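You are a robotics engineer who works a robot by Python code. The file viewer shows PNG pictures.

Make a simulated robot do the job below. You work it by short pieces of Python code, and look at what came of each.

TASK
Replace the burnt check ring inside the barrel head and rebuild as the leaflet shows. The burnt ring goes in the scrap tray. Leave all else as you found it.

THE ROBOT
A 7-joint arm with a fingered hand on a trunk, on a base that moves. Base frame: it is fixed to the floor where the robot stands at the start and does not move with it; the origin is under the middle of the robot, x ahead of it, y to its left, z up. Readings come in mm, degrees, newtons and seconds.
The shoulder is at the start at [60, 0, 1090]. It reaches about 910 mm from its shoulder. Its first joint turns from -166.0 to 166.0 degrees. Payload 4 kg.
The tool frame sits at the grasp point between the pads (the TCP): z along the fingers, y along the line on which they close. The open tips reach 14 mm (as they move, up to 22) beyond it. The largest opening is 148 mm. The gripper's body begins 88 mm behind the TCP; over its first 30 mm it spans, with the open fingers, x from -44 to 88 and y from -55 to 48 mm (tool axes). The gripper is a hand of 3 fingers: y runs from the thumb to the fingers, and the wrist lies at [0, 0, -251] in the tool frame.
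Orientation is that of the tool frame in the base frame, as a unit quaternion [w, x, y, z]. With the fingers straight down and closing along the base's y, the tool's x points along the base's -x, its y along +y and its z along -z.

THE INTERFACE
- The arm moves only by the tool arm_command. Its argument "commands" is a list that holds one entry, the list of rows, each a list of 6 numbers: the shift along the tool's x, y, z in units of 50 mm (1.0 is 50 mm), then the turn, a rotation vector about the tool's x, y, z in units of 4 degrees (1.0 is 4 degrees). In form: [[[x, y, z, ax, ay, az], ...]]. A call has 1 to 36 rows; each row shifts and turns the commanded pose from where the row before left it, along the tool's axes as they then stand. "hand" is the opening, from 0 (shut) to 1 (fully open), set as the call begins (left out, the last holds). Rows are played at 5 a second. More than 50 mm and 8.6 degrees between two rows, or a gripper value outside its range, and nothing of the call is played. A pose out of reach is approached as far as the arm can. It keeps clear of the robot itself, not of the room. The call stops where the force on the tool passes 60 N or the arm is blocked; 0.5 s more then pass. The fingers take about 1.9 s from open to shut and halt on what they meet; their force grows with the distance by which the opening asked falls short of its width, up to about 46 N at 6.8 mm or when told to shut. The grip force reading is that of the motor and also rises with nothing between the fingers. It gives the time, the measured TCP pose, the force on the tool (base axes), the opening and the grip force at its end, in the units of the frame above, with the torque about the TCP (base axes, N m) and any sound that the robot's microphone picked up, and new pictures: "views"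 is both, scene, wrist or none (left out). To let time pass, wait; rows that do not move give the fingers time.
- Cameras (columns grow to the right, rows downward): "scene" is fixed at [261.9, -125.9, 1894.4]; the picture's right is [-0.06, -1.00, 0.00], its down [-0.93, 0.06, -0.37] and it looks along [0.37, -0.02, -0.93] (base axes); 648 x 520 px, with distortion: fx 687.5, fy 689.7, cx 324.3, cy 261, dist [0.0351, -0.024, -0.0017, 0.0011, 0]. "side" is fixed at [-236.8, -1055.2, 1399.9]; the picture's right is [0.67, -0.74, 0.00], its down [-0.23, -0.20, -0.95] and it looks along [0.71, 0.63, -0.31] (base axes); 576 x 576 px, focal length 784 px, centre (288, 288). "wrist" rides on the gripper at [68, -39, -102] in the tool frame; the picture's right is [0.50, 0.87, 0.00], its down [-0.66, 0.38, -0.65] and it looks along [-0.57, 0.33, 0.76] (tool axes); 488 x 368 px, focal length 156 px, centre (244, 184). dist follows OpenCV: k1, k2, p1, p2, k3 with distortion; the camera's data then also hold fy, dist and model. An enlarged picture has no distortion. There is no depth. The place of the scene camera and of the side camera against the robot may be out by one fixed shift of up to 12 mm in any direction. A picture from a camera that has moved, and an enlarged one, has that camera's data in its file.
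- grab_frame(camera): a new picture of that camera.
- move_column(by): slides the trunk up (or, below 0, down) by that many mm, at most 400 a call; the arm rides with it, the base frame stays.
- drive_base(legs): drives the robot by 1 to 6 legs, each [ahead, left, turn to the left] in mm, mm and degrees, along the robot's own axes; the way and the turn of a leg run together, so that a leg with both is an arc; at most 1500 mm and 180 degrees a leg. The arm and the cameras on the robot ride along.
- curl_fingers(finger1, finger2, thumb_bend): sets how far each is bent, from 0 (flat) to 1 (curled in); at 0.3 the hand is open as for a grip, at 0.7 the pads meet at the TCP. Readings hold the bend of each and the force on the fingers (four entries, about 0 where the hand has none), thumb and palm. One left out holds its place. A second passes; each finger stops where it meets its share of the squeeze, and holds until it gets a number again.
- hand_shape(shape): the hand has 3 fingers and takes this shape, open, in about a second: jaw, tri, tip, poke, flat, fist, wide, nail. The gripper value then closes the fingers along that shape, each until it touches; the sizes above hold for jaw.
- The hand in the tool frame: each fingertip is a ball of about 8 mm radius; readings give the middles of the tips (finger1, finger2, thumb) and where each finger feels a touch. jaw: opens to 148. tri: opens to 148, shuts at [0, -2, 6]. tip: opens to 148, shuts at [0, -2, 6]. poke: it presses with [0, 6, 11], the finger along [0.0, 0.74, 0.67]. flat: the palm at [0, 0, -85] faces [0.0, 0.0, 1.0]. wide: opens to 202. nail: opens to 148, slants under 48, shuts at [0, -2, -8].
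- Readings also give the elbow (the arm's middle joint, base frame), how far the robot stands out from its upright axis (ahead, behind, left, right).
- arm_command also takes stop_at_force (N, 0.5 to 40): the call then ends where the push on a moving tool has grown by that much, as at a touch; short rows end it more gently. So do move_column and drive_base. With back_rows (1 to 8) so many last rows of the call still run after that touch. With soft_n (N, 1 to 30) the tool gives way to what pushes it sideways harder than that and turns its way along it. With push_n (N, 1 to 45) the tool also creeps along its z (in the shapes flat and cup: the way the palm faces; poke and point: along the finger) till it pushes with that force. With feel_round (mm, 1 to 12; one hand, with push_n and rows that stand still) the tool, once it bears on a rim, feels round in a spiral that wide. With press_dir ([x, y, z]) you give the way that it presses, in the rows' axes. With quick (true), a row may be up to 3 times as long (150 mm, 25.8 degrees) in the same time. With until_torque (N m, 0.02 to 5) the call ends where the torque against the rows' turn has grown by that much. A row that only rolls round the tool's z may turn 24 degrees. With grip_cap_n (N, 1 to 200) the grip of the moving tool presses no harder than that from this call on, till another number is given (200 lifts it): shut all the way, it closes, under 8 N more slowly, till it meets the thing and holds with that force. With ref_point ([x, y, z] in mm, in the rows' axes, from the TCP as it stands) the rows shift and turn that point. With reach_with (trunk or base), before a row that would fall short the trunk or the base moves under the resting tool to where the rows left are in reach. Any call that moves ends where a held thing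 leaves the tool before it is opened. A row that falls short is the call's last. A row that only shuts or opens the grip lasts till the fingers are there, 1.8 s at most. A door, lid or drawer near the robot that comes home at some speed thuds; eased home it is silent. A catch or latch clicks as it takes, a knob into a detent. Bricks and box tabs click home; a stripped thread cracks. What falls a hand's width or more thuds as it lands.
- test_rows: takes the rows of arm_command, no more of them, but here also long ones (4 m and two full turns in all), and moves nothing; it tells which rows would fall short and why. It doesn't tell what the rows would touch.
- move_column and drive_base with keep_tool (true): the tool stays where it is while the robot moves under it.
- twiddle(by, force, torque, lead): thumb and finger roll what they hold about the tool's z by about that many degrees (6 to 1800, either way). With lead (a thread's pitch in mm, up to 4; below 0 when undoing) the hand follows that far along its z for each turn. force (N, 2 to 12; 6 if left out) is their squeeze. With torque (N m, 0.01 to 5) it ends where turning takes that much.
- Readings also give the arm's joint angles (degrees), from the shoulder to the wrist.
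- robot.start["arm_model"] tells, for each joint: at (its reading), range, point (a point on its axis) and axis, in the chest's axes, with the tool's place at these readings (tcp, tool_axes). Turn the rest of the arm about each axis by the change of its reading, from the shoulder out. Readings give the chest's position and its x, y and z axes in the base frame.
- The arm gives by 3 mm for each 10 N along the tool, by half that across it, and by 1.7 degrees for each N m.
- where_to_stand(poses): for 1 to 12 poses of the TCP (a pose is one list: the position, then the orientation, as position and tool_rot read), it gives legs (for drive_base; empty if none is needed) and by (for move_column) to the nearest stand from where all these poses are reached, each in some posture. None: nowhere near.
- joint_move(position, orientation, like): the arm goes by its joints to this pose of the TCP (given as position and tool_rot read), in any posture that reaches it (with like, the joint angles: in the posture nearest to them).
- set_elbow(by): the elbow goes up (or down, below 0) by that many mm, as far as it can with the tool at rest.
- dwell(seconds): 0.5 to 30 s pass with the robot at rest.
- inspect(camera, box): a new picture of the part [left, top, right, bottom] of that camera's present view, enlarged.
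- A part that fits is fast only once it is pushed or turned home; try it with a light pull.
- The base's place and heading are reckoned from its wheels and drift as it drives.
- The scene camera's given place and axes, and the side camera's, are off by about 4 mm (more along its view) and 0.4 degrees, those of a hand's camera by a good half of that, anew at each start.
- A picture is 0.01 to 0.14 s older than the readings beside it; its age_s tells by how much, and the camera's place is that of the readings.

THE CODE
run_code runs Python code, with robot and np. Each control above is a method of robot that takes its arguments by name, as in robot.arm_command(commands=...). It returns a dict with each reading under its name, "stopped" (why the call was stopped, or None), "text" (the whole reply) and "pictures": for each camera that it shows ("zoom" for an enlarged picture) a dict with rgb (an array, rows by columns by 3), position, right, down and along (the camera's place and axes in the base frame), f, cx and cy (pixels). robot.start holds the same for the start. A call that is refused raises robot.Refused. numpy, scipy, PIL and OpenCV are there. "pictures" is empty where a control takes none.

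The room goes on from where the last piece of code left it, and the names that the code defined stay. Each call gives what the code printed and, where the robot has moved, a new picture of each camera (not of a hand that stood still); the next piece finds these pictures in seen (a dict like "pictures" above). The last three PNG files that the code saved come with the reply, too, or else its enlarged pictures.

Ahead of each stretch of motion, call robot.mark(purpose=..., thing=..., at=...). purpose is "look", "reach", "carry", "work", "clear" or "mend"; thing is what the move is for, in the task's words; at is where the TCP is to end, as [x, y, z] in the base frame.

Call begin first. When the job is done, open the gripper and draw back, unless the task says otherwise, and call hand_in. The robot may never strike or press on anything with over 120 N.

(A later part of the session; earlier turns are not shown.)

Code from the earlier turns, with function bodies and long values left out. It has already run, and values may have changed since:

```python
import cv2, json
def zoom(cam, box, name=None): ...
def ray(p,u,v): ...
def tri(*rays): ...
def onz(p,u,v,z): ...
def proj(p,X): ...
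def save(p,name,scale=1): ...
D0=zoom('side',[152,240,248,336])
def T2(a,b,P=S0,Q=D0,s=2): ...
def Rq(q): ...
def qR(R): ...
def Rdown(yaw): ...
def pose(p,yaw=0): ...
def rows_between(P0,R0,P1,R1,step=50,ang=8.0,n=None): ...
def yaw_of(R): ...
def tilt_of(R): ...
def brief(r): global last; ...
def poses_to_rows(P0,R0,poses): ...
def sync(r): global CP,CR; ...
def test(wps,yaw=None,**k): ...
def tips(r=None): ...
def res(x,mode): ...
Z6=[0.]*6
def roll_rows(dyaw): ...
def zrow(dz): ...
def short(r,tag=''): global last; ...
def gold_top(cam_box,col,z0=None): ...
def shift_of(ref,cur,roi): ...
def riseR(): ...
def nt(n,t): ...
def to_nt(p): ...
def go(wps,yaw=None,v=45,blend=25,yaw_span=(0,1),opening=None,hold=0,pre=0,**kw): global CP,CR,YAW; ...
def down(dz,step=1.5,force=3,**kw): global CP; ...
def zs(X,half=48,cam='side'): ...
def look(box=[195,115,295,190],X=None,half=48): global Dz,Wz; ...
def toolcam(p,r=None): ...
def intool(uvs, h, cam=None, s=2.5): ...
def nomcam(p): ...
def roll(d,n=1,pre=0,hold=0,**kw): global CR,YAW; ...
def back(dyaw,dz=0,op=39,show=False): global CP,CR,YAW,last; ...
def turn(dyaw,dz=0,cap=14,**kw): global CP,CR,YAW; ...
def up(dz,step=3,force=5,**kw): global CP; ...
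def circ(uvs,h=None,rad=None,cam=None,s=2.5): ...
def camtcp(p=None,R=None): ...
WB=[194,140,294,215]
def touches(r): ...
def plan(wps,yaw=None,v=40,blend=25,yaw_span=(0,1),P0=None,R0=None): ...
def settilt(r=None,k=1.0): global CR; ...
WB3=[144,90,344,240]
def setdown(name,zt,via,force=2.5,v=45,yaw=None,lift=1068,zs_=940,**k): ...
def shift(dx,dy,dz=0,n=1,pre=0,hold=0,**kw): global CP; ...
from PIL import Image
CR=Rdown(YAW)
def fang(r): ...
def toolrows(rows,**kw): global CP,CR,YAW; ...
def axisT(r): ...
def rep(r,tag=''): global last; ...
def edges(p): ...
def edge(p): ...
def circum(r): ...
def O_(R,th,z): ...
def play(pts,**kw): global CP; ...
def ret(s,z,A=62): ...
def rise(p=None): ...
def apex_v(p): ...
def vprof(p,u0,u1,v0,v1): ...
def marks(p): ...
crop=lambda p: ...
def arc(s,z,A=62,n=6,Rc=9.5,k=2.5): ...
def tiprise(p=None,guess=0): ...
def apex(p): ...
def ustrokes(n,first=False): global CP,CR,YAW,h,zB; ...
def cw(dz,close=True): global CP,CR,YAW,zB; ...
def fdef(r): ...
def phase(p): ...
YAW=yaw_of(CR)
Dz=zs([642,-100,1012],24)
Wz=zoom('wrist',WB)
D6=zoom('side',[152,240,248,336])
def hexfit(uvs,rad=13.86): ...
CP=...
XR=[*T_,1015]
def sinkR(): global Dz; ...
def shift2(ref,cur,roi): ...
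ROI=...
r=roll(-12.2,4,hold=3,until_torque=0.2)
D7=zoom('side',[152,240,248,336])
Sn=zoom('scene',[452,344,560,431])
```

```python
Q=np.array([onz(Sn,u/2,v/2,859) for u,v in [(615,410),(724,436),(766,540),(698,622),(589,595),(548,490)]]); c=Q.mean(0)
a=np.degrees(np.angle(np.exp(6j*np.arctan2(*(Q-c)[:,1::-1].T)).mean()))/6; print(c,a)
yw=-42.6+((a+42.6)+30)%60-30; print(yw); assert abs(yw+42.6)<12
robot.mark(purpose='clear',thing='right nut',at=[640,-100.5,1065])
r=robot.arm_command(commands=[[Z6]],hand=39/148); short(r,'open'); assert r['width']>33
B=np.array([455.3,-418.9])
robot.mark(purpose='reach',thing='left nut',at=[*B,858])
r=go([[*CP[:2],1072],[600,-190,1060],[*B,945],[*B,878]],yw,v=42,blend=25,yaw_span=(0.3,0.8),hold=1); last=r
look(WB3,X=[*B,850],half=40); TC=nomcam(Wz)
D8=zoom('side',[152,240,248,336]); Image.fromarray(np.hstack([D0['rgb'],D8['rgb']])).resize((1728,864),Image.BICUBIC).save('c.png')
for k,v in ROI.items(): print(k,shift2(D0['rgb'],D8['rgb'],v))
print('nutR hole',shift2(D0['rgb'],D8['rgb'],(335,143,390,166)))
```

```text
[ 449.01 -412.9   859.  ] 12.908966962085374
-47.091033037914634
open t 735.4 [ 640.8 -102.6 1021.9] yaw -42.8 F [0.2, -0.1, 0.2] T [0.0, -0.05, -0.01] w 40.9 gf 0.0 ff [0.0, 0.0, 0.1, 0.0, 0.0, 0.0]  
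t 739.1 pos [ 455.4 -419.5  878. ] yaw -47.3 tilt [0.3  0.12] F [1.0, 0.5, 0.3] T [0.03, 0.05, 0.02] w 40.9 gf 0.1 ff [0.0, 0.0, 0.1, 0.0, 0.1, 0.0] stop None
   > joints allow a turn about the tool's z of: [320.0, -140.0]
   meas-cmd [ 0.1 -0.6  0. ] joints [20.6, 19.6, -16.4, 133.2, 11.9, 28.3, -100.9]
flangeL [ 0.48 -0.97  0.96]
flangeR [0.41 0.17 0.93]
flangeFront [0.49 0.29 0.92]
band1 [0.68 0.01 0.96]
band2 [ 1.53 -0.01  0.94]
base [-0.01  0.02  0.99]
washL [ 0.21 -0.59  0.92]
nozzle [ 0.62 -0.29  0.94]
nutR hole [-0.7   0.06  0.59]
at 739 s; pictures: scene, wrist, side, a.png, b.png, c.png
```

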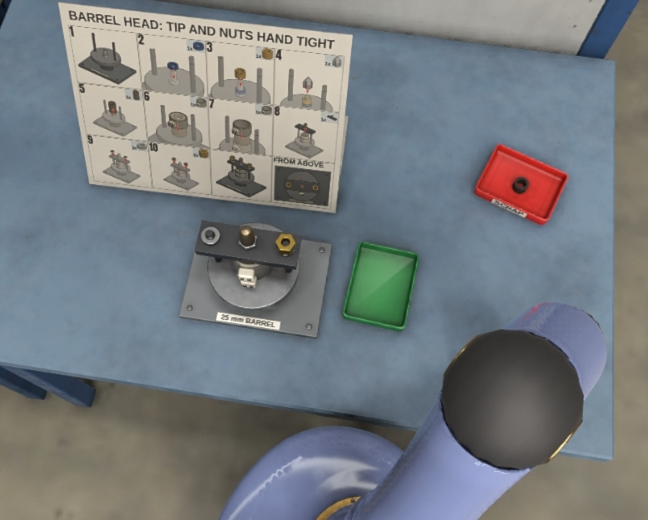

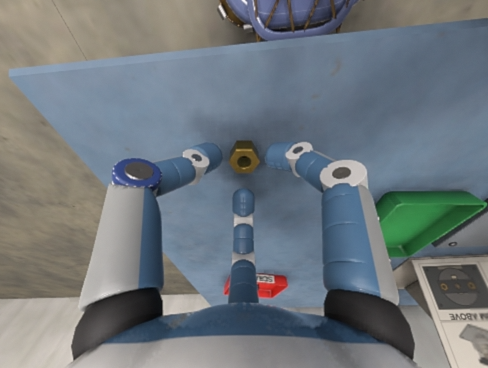

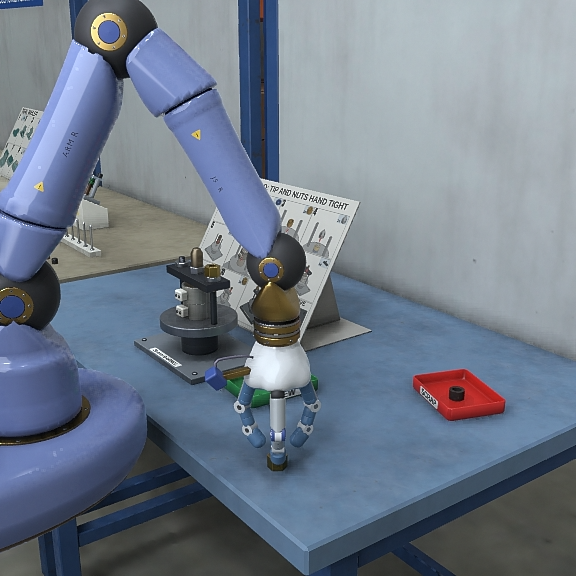

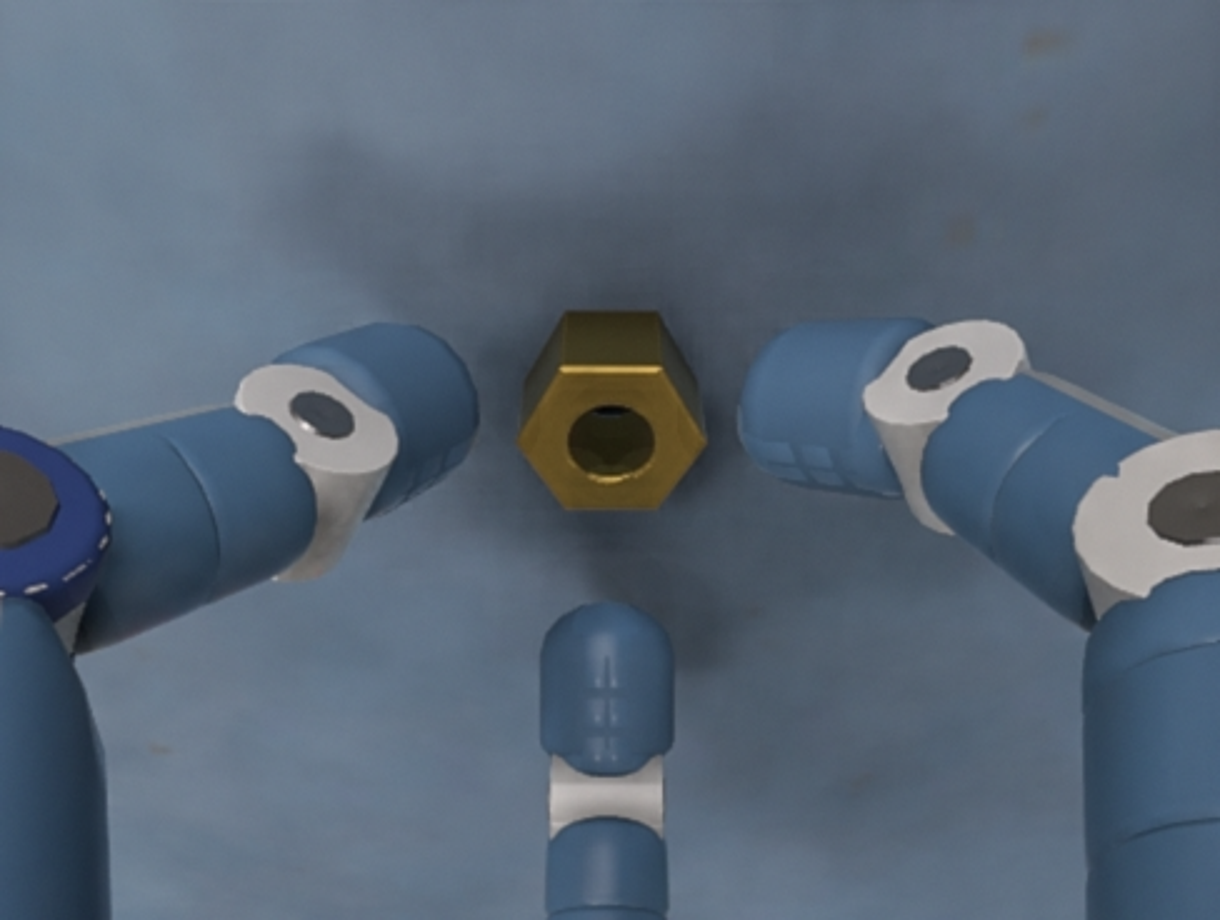

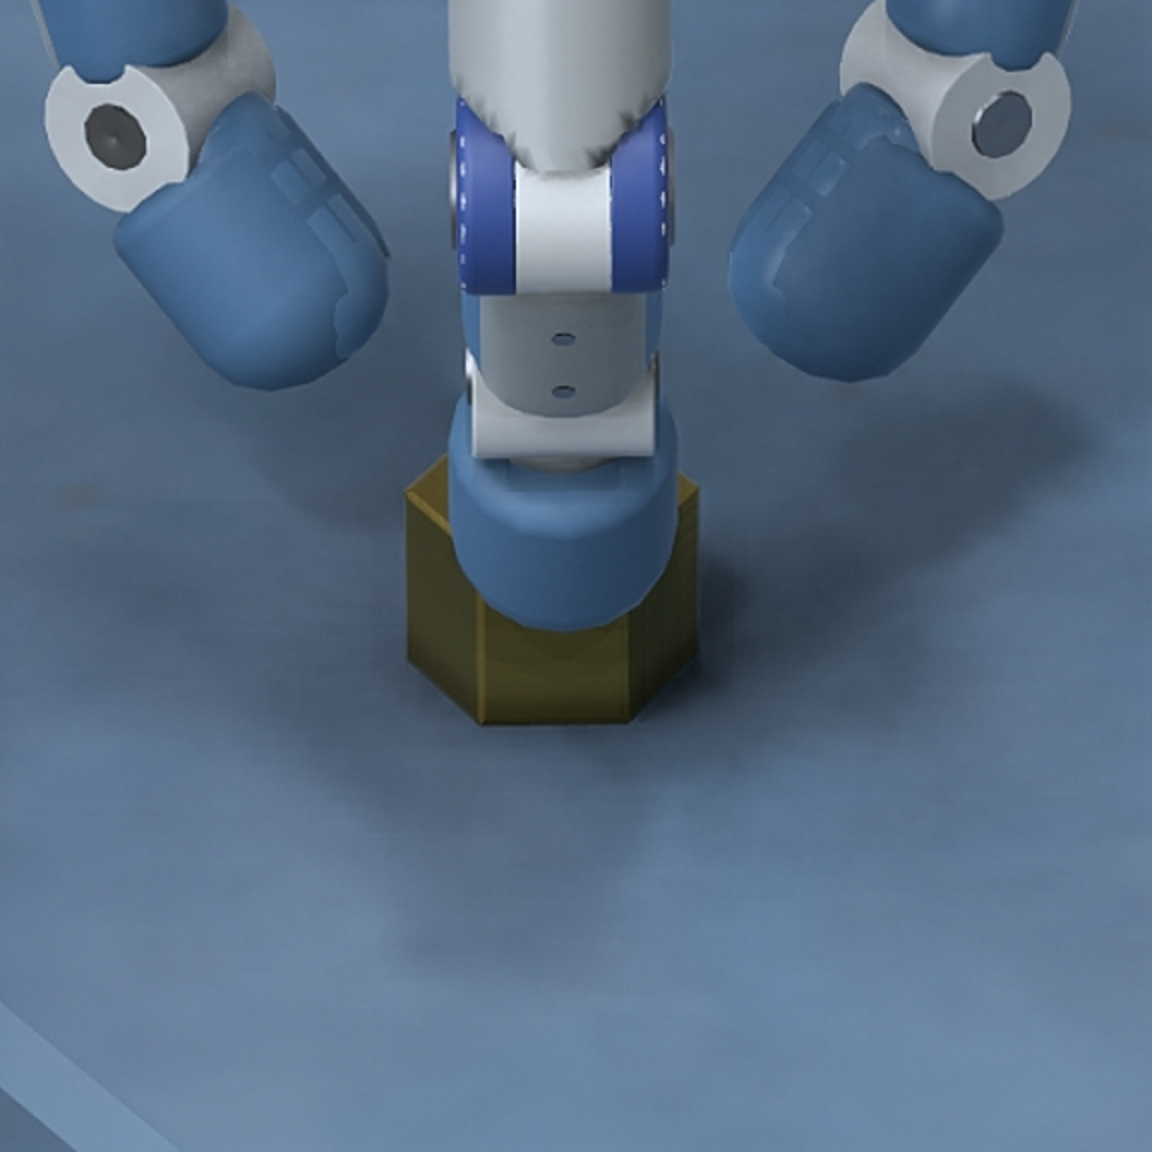

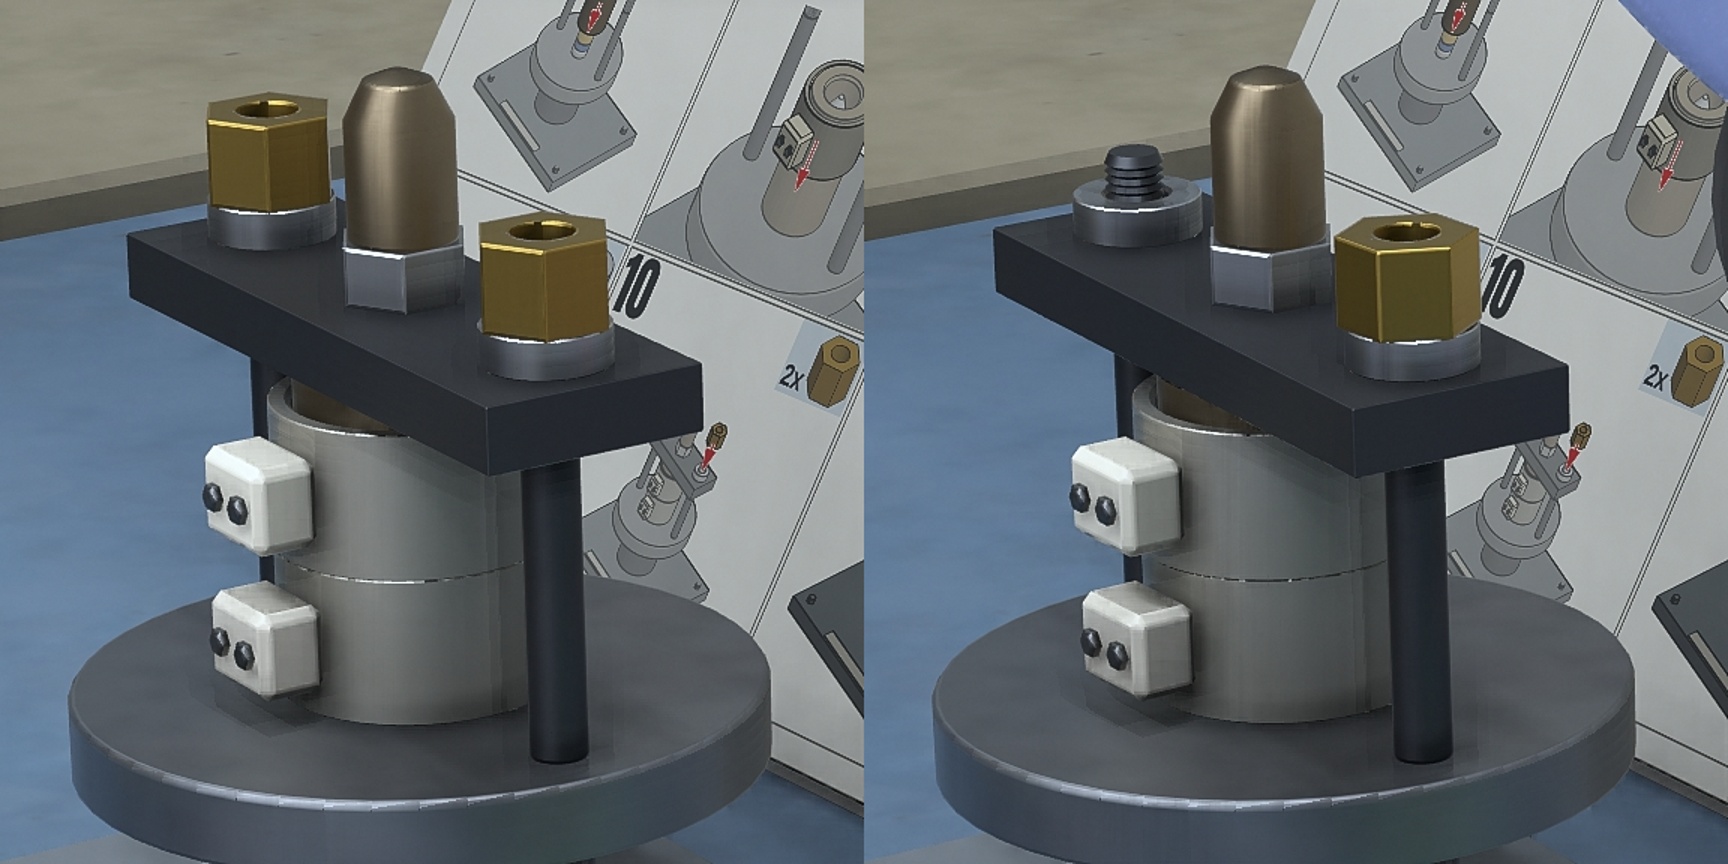

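```python
r=go([[*B,868],[*B,858]],v=8,blend=3,opening=38)
r=robot.arm_command(commands=[[Z6,Z6]],hand=0.1,grip_cap_n=14); brief(r); print(r['fingertips'])
assert 19<r['width']<27
robot.mark(purpose='carry',thing='left nut',at=[662,4.6,1027])
T_=np.array([662.0,4.8])
r=go([[*CP[:2],935],[575,-200,1076],[*T_,1088],[*T_,1036]],-42.6,v=42,blend=25,yaw_span=(0.1,0.7),hold=1); last=r
print(r['fingertips'])
XL=[*T_,1015]
look(WB,X=XL,half=32); TC=nomcam(Wz)
```

```text
t 740.4 pos [ 454.7 -418.7  859.1] yaw -47.1 tilt [0.26 0.01] F [0.7, 0.4, 0.4] T [0.0, 0.01, 0.0] w 37.5 gf 0.1 ff [0.0, 0.0, 0.0, 0.0, 0.1, 0.0] stop None
   > joints allow a turn about the tool's z of: [330.0, -140.0]
   meas-cmd [-0.6  0.2  1.1] joints [22.3, 22.7, -14.5, 133.8, 13.9, 24.7, -102.7]
t 741.8 pos [ 454.6 -418.6  859. ] yaw -47.2 tilt [ 0.36 -0.03] F [0.5, -0.3, 0.4] T [0.01, -0.04, -0.01] w 25.8 gf 13.7 ff [11.1, 10.7, 0.0, 0.0, 10.3, 0.0] stop None
   > mean force: [-0.12, -0.05, 0.22]
   > touch: [[10.9, 5.8, 4.5], [-9.8, 6.2, 4.2], [0.2, -11.8, 4.0]]
   > joints allow a turn about the tool's z of: [330.0, -140.0]
[[14.9, 7.4, 4.8], [-15.5, 9.4, 4.6], [-0.3, -17.1, 3.9]]
t 746.1 pos [ 663.2    5.  1037.6] yaw -43.1 tilt [ 0.06 -0.15] F [0.0, 1.4, -1.1] T [0.02, 0.01, 0.0] w 25.3 gf 13.9 ff [10.3, 10.9, 0.1, 0.0, 9.3, 0.0] stop None
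   > touch: [[10.0, 5.6, 3.5], [-11.2, 6.0, 3.8], [-0.2, -11.7, 3.9]]
   > joints allow a turn about the tool's z of: [240.0, -190.0]
   meas-cmd [1.2 0.2 1.6] joints [-27.7, 22.3, 9.0, 92.3, -4.0, 65.7, -20.8]
[[15.0, 9.6, 4.3], [-15.5, 9.4, 4.6], [-0.3, -17.1, 3.9]]
at 746 s; pictures: scene, wrist, side, a.png, b.png
```

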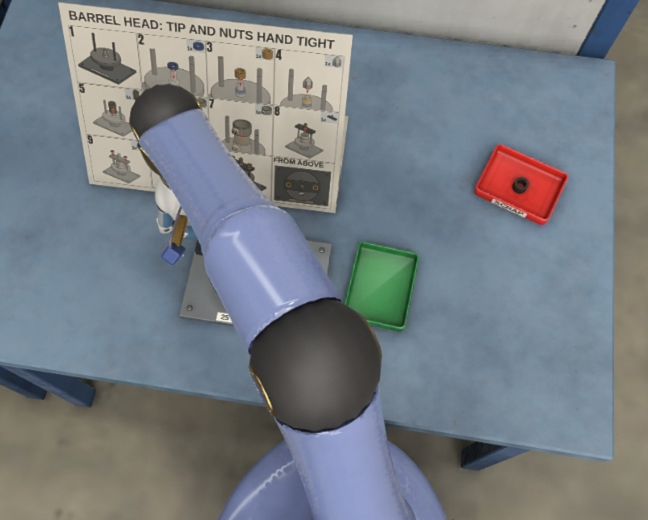

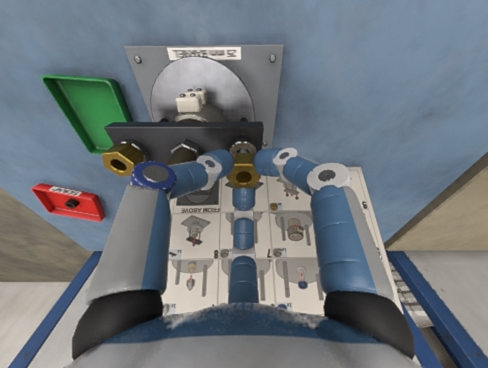

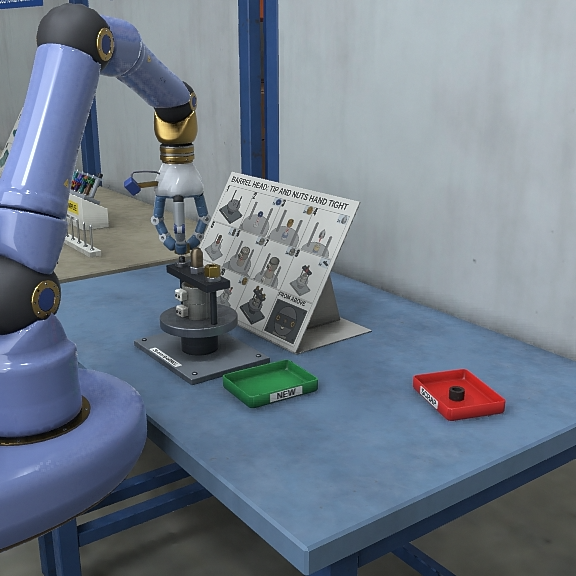

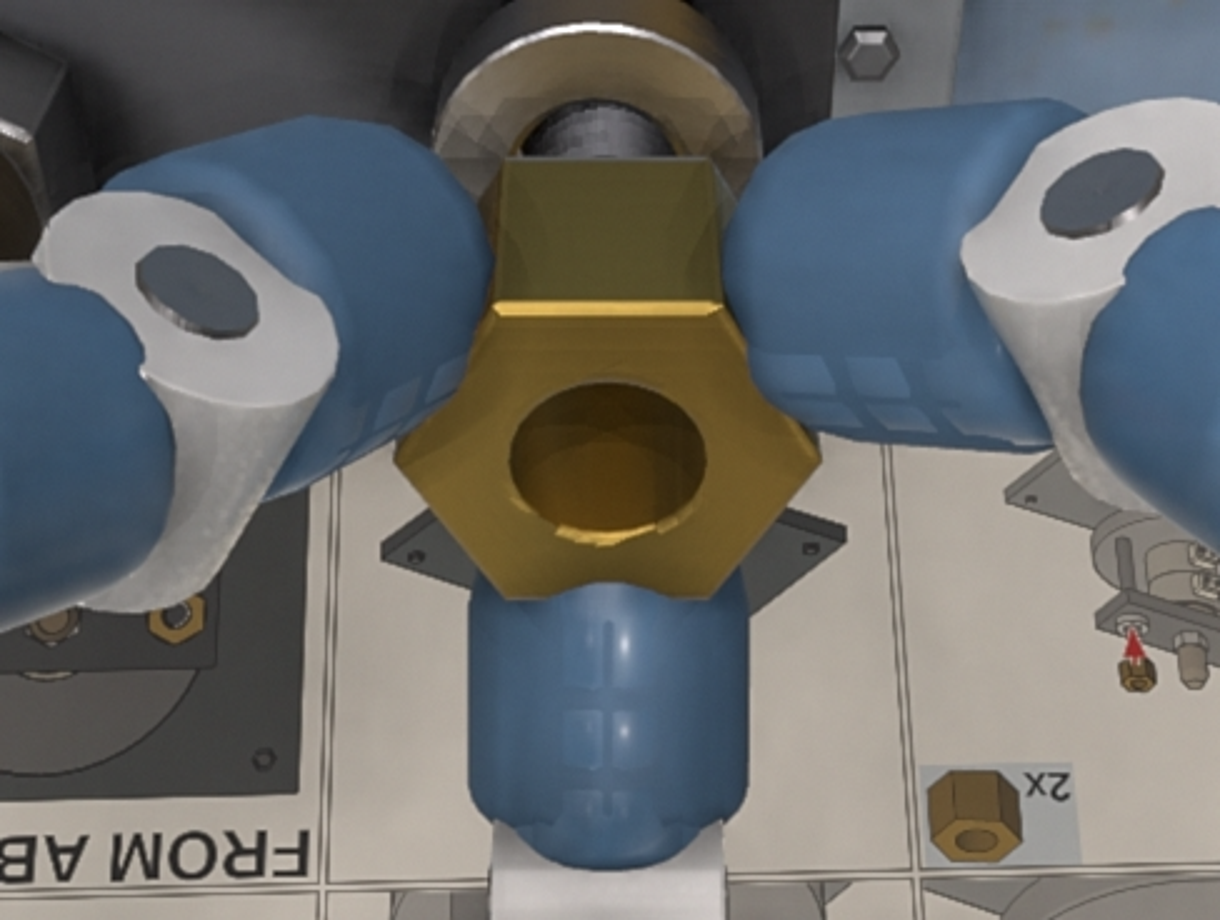

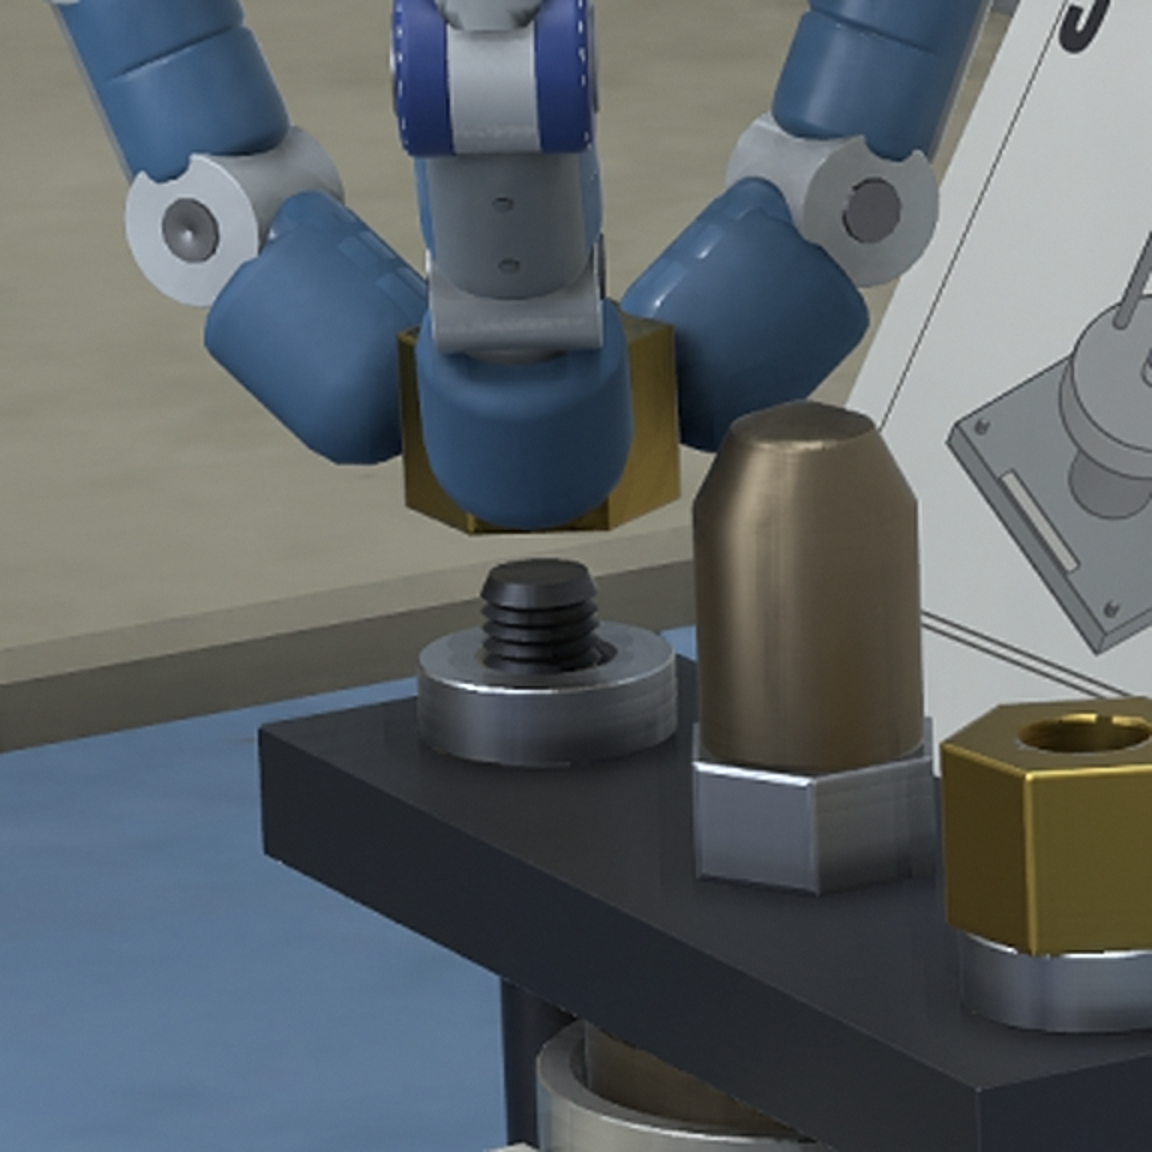

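```python
CP=CP+[0.6,0.1,1.2]
d=CR.T@np.array([-1.1,-0.45,-1.5])/50
rows=[[*map(float,d),0,0,0]]+[zrow(-1.2)]*10
r=robot.arm_command(commands=[rows],stop_at_force=3.0); last=r
if r['stopped']: CP=np.array([CP[0]-1.1,CP[1]-0.45,r['position'][2]])
else: CP=CP+[-1.1,-0.45,-13.5]
brief(r); print(CP)
look(WB,X=XL,half=32); TC=nomcam(Wz)
```

```text
t 748.5 pos [ 662.4    5.8 1027.1] yaw -43.1 tilt [ 0.06 -0.15] F [1.9, -0.3, -1.5] T [-0.02, 0.0, -0.01] w 25.4 gf 14.2 ff [10.1, 11.5, 0.0, 0.1, 9.7, 0.1] stop stopped in row 9: the force on the tool changed by as much as was asked; the commanded pose now lies on the row's line, as far along as the tool got
   > touch: [[9.8, 5.2, 3.7], [-10.4, 5.6, 3.3], [0.0, -12.2, 4.7]]
   > joints allow a turn about the tool's z of: [240.0, -190.0]
   > stopped in row 9: the force on the tool changed by as much as was asked; the commanded pose now lies on the row's line, as far along as the tool got
[ 661.5     4.45 1027.1 ]
at 748 s; pictures: scene, wrist, side, a.png, b.png
```

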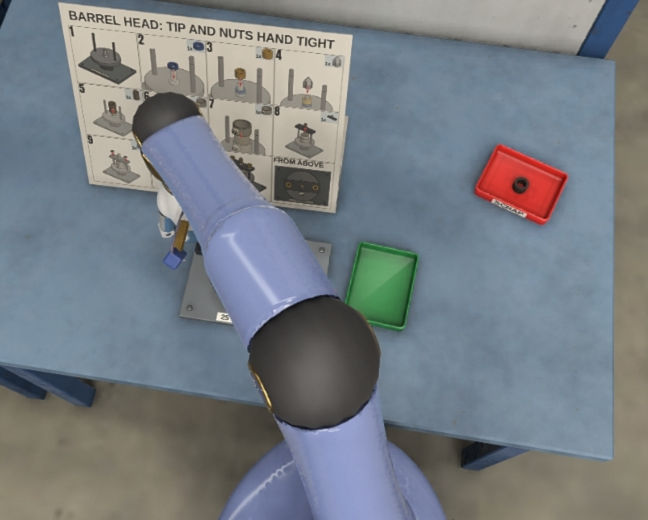

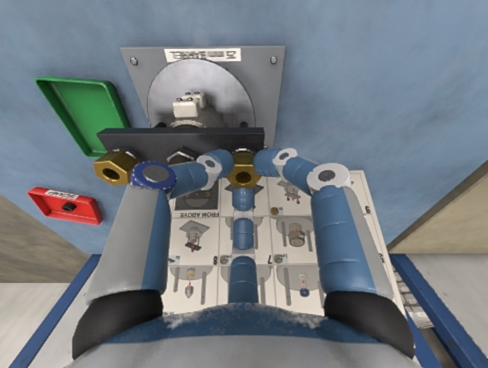

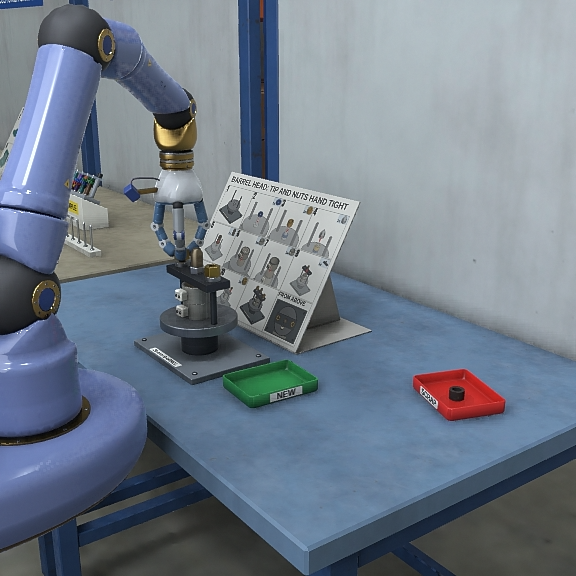

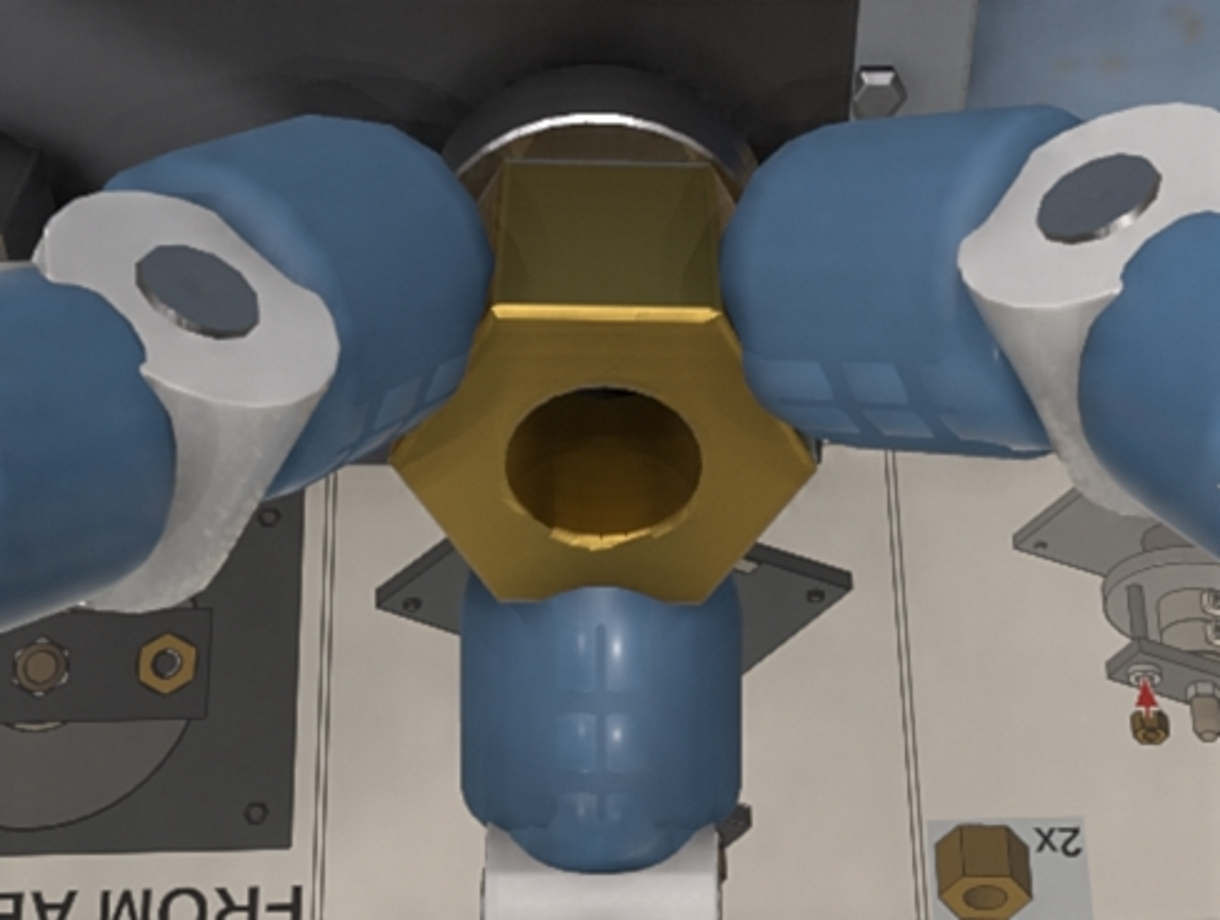

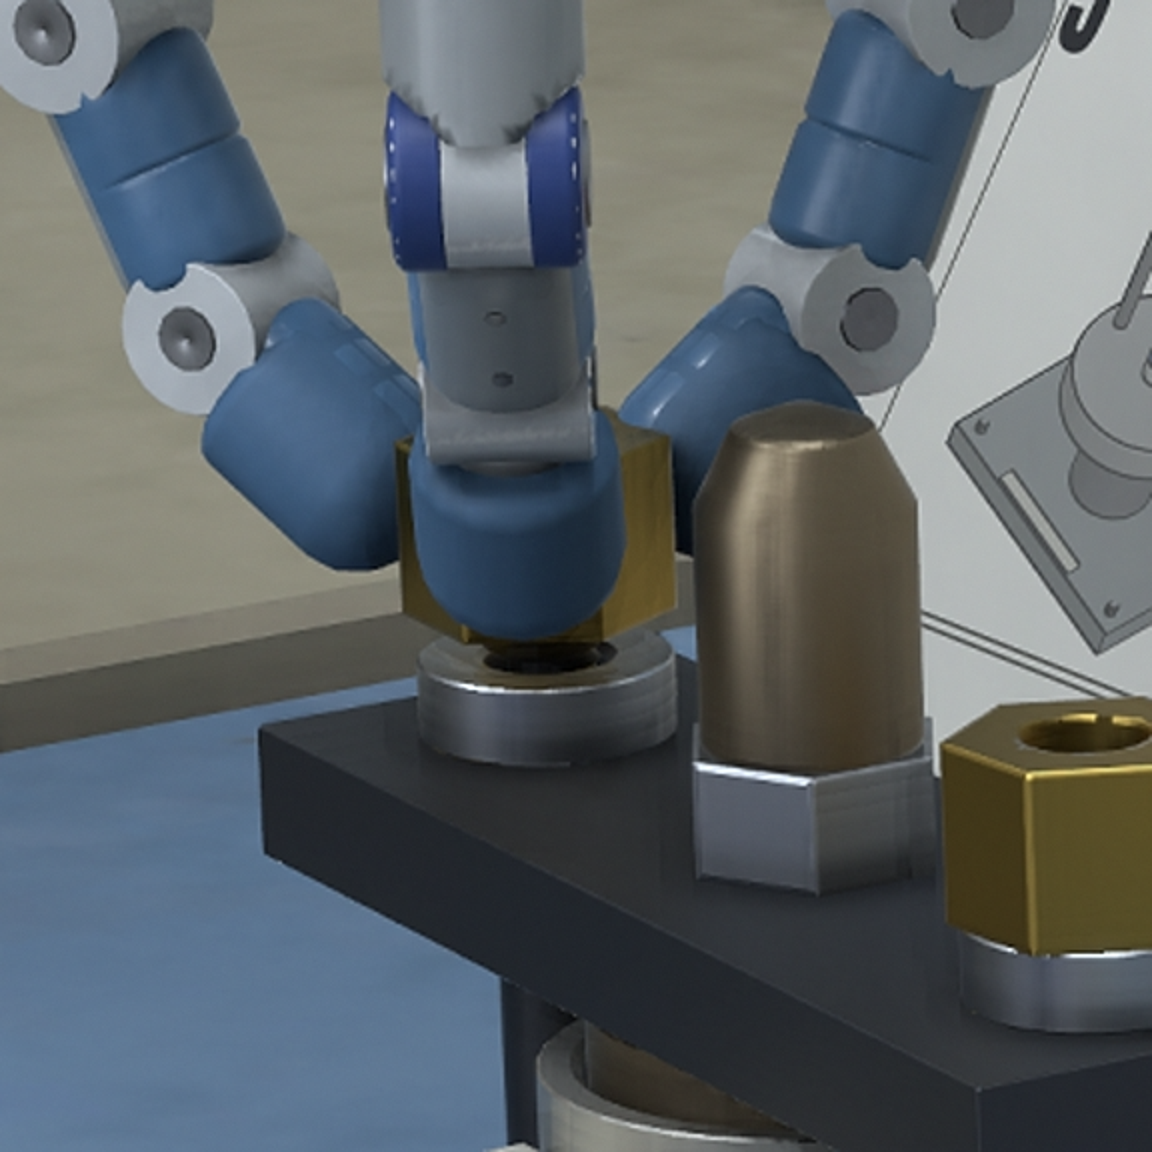

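```python
robot.mark(purpose='work',thing='left nut',at=[662,5,1021])
r=toolrows([(0,0,-0.15,-8),(0,0,-0.15,-14),(0,0,-0.1,-19),(0,0,-0.1,-19)]); short(r,'turn')
nL=1
refL=zs(XL,32)['rgb'].copy()
def sinkL():
    global Dz
    Dz=zs(XL,32); dx,dy,mx=shift_of(refL,Dz['rgb'],(238,205,298,245)); s=dy/4.9/0.96
    print('   nut dx %.2f sink %.2f (%.2f)'%(dx/4.9,s,mx)); return s
for i in range(2):
    r=back(60,-0.5,op=39,show=True)
    if r['stopped']: break
    r=turn(-60,0,cap=14); nL+=1; s=sinkL()
    if r['stopped']: break
print(nL,CP,YAW)
look(WB,X=XL,half=32); TC=nomcam(Wz)
```

```text
turn t 749.8 [ 662.5    5.6 1026.7] yaw -102.9 F [2.3, 0.3, -0.3] T [0.01, -0.02, 0.03] w 25.4 gf 14.0 ff [12.1, 10.6, 0.0, 0.0, 9.3, 0.0]  
back t 752.0 [ 661.1    6.1 1026.5] yaw -42.7 F [-0.5, 1.4, -1.0] T [0.02, 0.01, 0.0] w 38.8 gf 0.1 ff [0.1, 0.1, 0.1, 0.1, 0.1, 0.0]  
turn t 753.8 [ 660.9    5.4 1025.8] yaw -102.9 F [0.4, 2.5, 0.6] T [0.1, 0.0, 0.04] w 22.0 gf 14.1 ff [12.0, 10.8, 0.0, 0.1, 11.2, 0.0]  
   nut dx 0.00 sink 0.28 (0.87)
back t 755.9 [ 661.5    4.  1026.3] yaw -42.6 F [-0.2, -0.6, -0.3] T [0.01, 0.04, -0.03] w 40.3 gf 0.2 ff [0.0, 0.0, 0.1, 0.0, 0.0, 0.0]  
turn t 757.6 [ 662.8    3.6 1025.8] yaw -103.2 F [3.3, 1.6, 0.2] T [-0.02, -0.03, 0.01] w 23.5 gf 13.8 ff [11.8, 11.2, 0.0, 0.0, 9.2, 0.0]  
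   nut dx 0.00 sink 0.57 (0.88)
3 [ 661.5     4.45 1025.6 ] -102.6
at 758 s; pictures: scene, wrist, side, a.png, b.png
```

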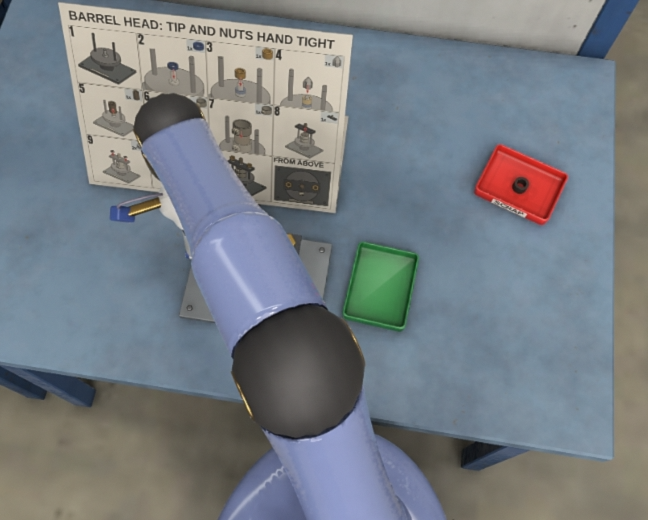

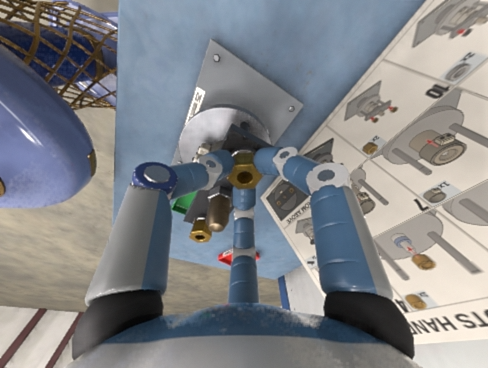

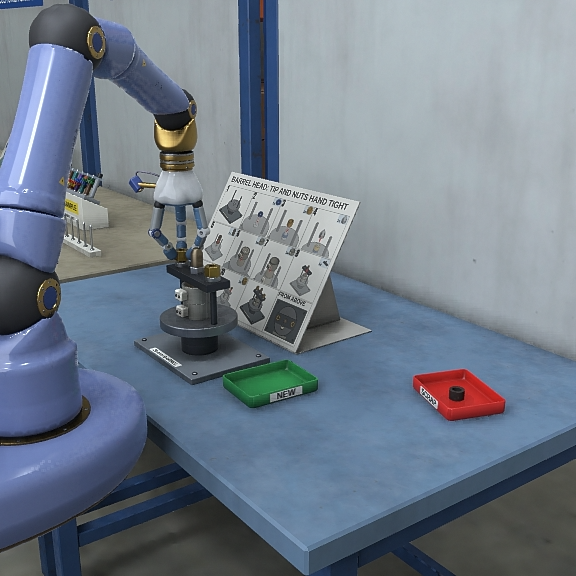

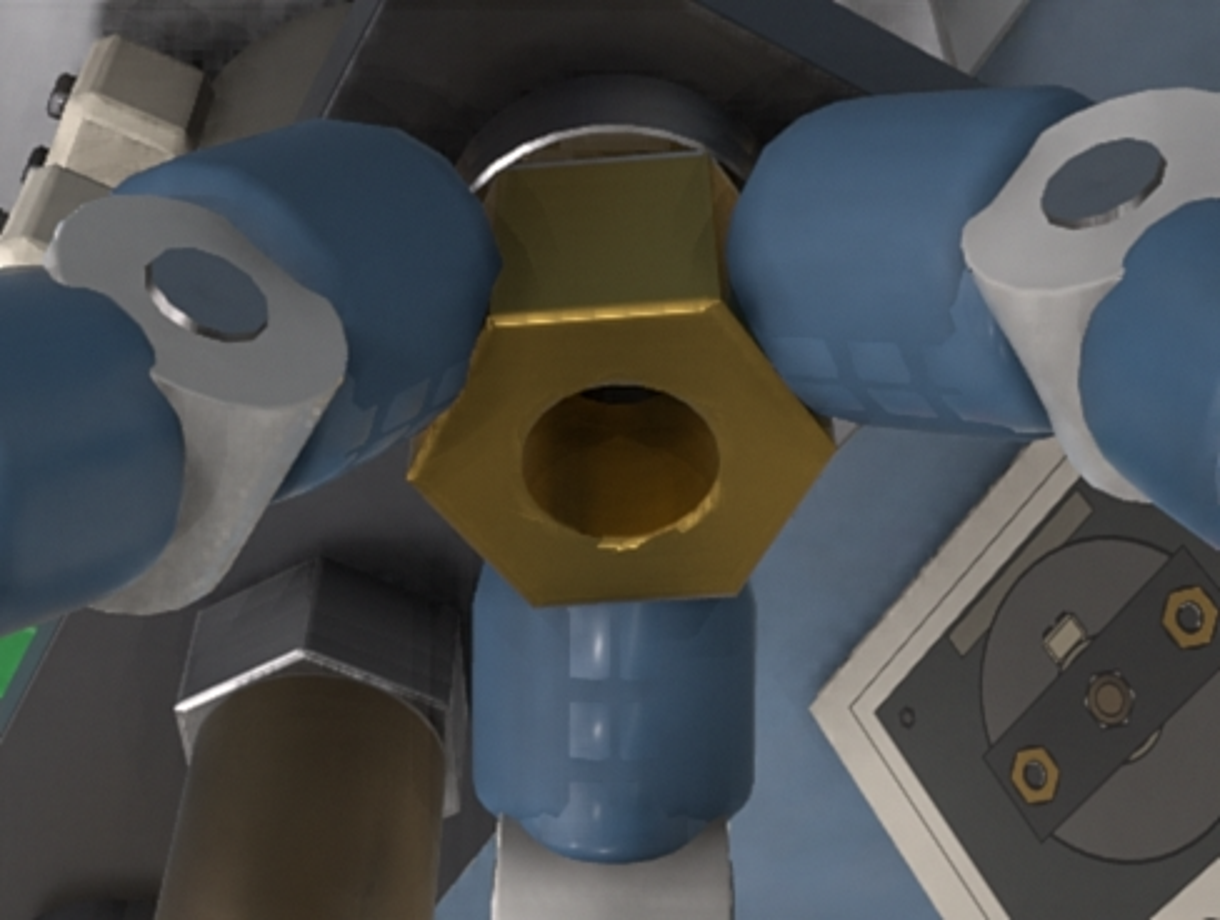

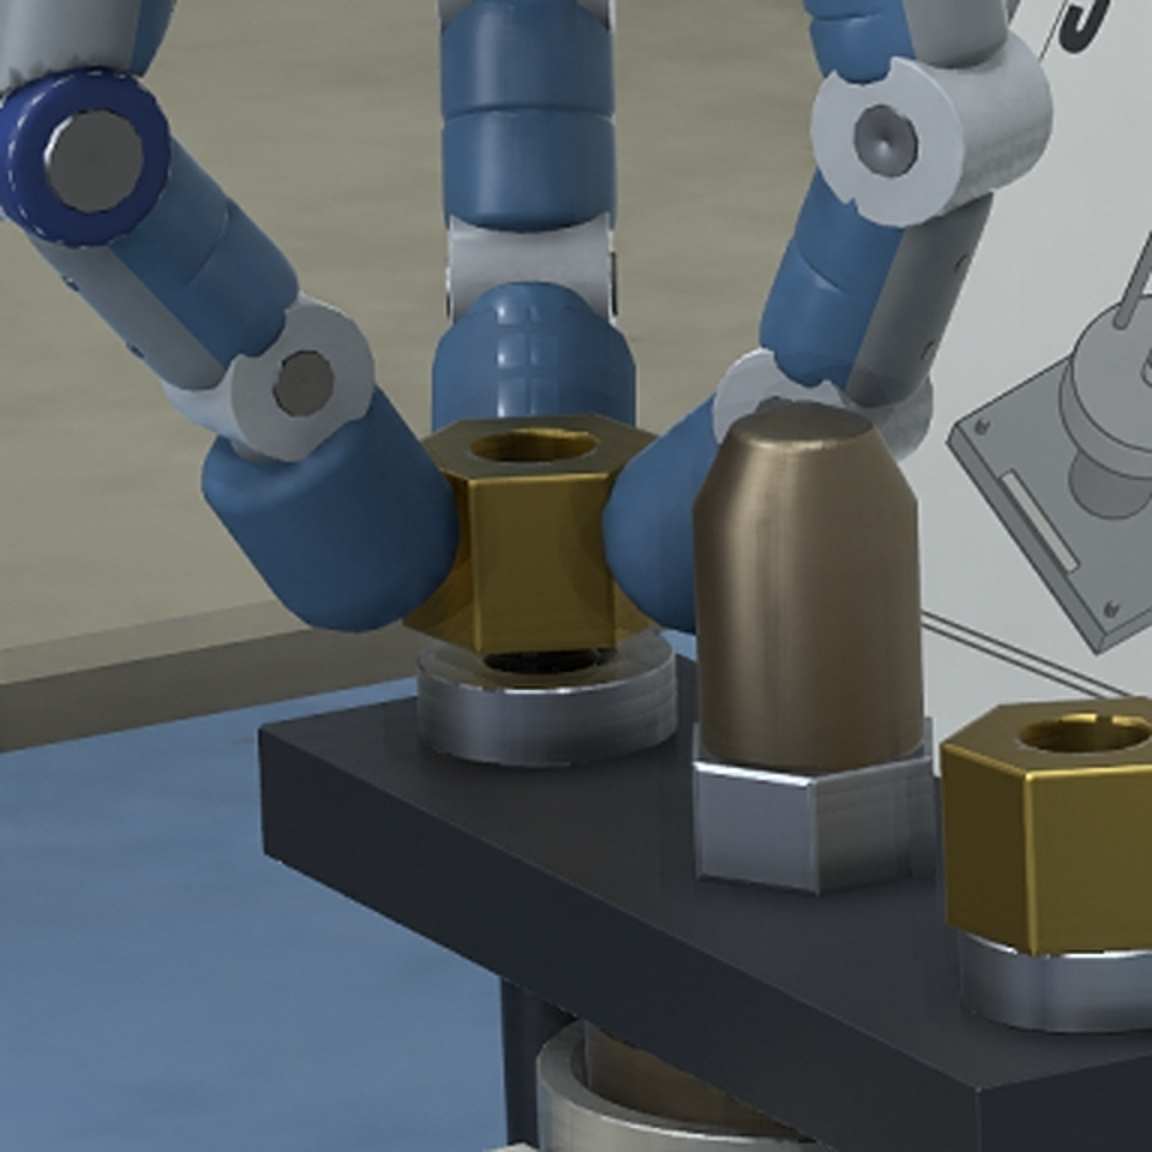

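```python
def back2(dyaw,d,op=39):
    global YAW,CR,CP,last
    t=CR.T@np.array(d,float)/50
    r=robot.arm_command(commands=[[[*map(float,t),0,0,0]]+roll_rows(dyaw)],hand=op/148)
    YAW+=dyaw; CR=Rdown(YAW); CP=CP+d; last=r
    if r['stopped']: short(r,'back')
    return r
s0=s
for i in range(14):
    r=back2(60,[0.6,0.4,-0.3] if i==0 else [0,0,-0.3])
    if r['stopped']: break
    r=turn(-60,0,cap=14 if i<11 else 20); nL+=1; s=sinkL()
    if r['stopped'] or s-s0<0.15 or r['torque'][2]>0.1: break
    s0=s
print(nL,CP,YAW,last['position'])
look(WB,X=XL,half=32); TC=nomcam(Wz)
D9=zoom('side',[152,240,248,336])
for k,v in ROI.items(): print(k,shift2(D0['rgb'],D9['rgb'],v))
```

```text
turn t 761.4 [ 661.9    3.8 1023.8] yaw -102.8 F [-0.4, -0.5, 0.6] T [0.0, 0.0, 0.03] w 23.3 gf 10.1 ff [10.4, 10.8, 0.0, 0.0, 10.7, 0.0]  
   nut dx 0.00 sink 0.86 (0.92)
turn t 765.3 [ 663.6    4.7 1023.9] yaw -102.8 F [2.3, -0.9, 0.7] T [-0.01, -0.02, 0.04] w 23.4 gf 11.6 ff [10.3, 11.0, 0.0, 0.1, 9.8, 0.0]  
   nut dx 0.41 sink 1.15 (0.89)
turn t 769.1 [ 663.5    5.7 1024.3] yaw -102.9 F [1.1, 2.4, 0.1] T [0.02, 0.0, 0.02] w 22.2 gf 11.1 ff [11.8, 11.1, 0.0, 0.0, 11.0, 0.0]  
   nut dx 0.00 sink 1.48 (0.90)
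turn t 773.1 [ 663.1    3.8 1023.4] yaw -102.8 F [2.1, 0.9, 0.8] T [0.01, -0.06, 0.02] w 24.5 gf 13.9 ff [11.4, 11.1, 0.0, 0.1, 9.3, 0.0]  
   nut dx -0.20 sink 1.73 (0.92)
turn t 776.9 [ 662.9    4.1 1023.9] yaw -102.8 F [-0.5, 2.5, -0.7] T [0.03, 0.0, 0.08] w 23.0 gf 10.1 ff [11.3, 11.8, 0.1, 0.0, 11.7, 0.0]  
   nut dx -0.20 sink 2.05 (0.86)
turn t 781.3 [ 661.6    5.7 1024.4] yaw -102.9 F [1.5, 0.5, -0.8] T [-0.02, -0.02, 0.04] w 23.5 gf 13.7 ff [11.6, 11.4, 0.0, 0.0, 10.0, 0.0]  
   nut dx 0.20 sink 2.34 (0.87)
turn t 785.1 [ 661.3    4.1 1022.4] yaw -102.9 F [-0.4, 2.8, -0.3] T [0.04, 0.0, 0.01] w 22.8 gf 11.2 ff [11.0, 10.1, 0.0, 0.1, 11.2, 0.0]  
   nut dx 0.20 sink 2.62 (0.86)
turn t 789.1 [ 661.5    4.3 1022. ] yaw -102.8 F [-0.2, 1.9, -0.5] T [0.01, -0.04, 0.02] w 21.4 gf 10.7 ff [13.2, 11.4, 0.0, 0.0, 12.2, 0.0]  
   nut dx 0.41 sink 2.94 (0.88)
turn t 793.4 [ 661.9    6.  1022.6] yaw -102.9 F [1.1, -0.4, 0.7] T [-0.01, 0.0, 0.05] w 23.9 gf 13.9 ff [11.8, 11.9, 0.0, 0.0, 11.0, 0.1]  
   nut dx 0.20 sink 3.23 (0.86)
turn t 798.2 [ 663.5    5.6 1020.6] yaw -102.8 F [1.3, 0.7, -2.6] T [0.03, -0.03, 0.02] w 23.4 gf 14.1 ff [7.9, 7.5, 0.0, 0.1, 6.3, 0.1]  
   nut dx -0.20 sink 3.54 (0.91)
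turn t 802.8 [ 662.7    5.2 1020.9] yaw -102.9 F [1.2, 0.2, 0.4] T [0.02, -0.02, 0.03] w 23.9 gf 9.0 ff [10.9, 11.0, 0.0, 0.0, 8.6, 0.0]  
   nut dx 0.20 sink 3.84 (0.90)
turn t 807.6 [ 662.4    3.8 1021. ] yaw -102.5 F [-1.1, 0.2, -2.7] T [0.01, 0.0, 0.02] w 23.7 gf 14.5 ff [10.1, 10.0, 0.1, 0.0, 11.0, 0.0]  
   nut dx 0.41 sink 4.13 (0.85)
turn t 811.5 [ 662.4    5.  1023.3] yaw -102.9 F [1.4, -1.8, -0.5] T [-0.03, -0.02, 0.06] w 23.2 gf 19.9 ff [17.0, 18.1, 0.1, 0.0, 16.3, 0.0]  
   nut dx 0.20 sink 4.46 (0.91)
turn t 816.2 [ 662.4    5.2 1020.2] yaw -102.8 F [2.4, 0.5, -0.6] T [0.01, -0.01, 0.03] w 21.8 gf 13.5 ff [12.5, 13.0, 0.0, 0.1, 11.7, 0.0]  
   nut dx 0.41 sink 4.75 (0.88)
17 [ 662.1     4.85 1021.4 ] -102.6 [662.4, 5.2, 1020.2]
flangeL [ 0.84 -0.32  0.99]
flangeR [0.81 0.26 0.92]
flangeFront [0.84 0.31 0.9 ]
band1 [0.67 0.01 0.95]
band2 [ 1.52 -0.01  0.94]
base [0.   0.02 0.97]
washL [ 0.57 -0.14  0.65]
nozzle [0.62 0.28 0.39]
at 816 s; pictures: scene, wrist, side, a.png, b.png
```

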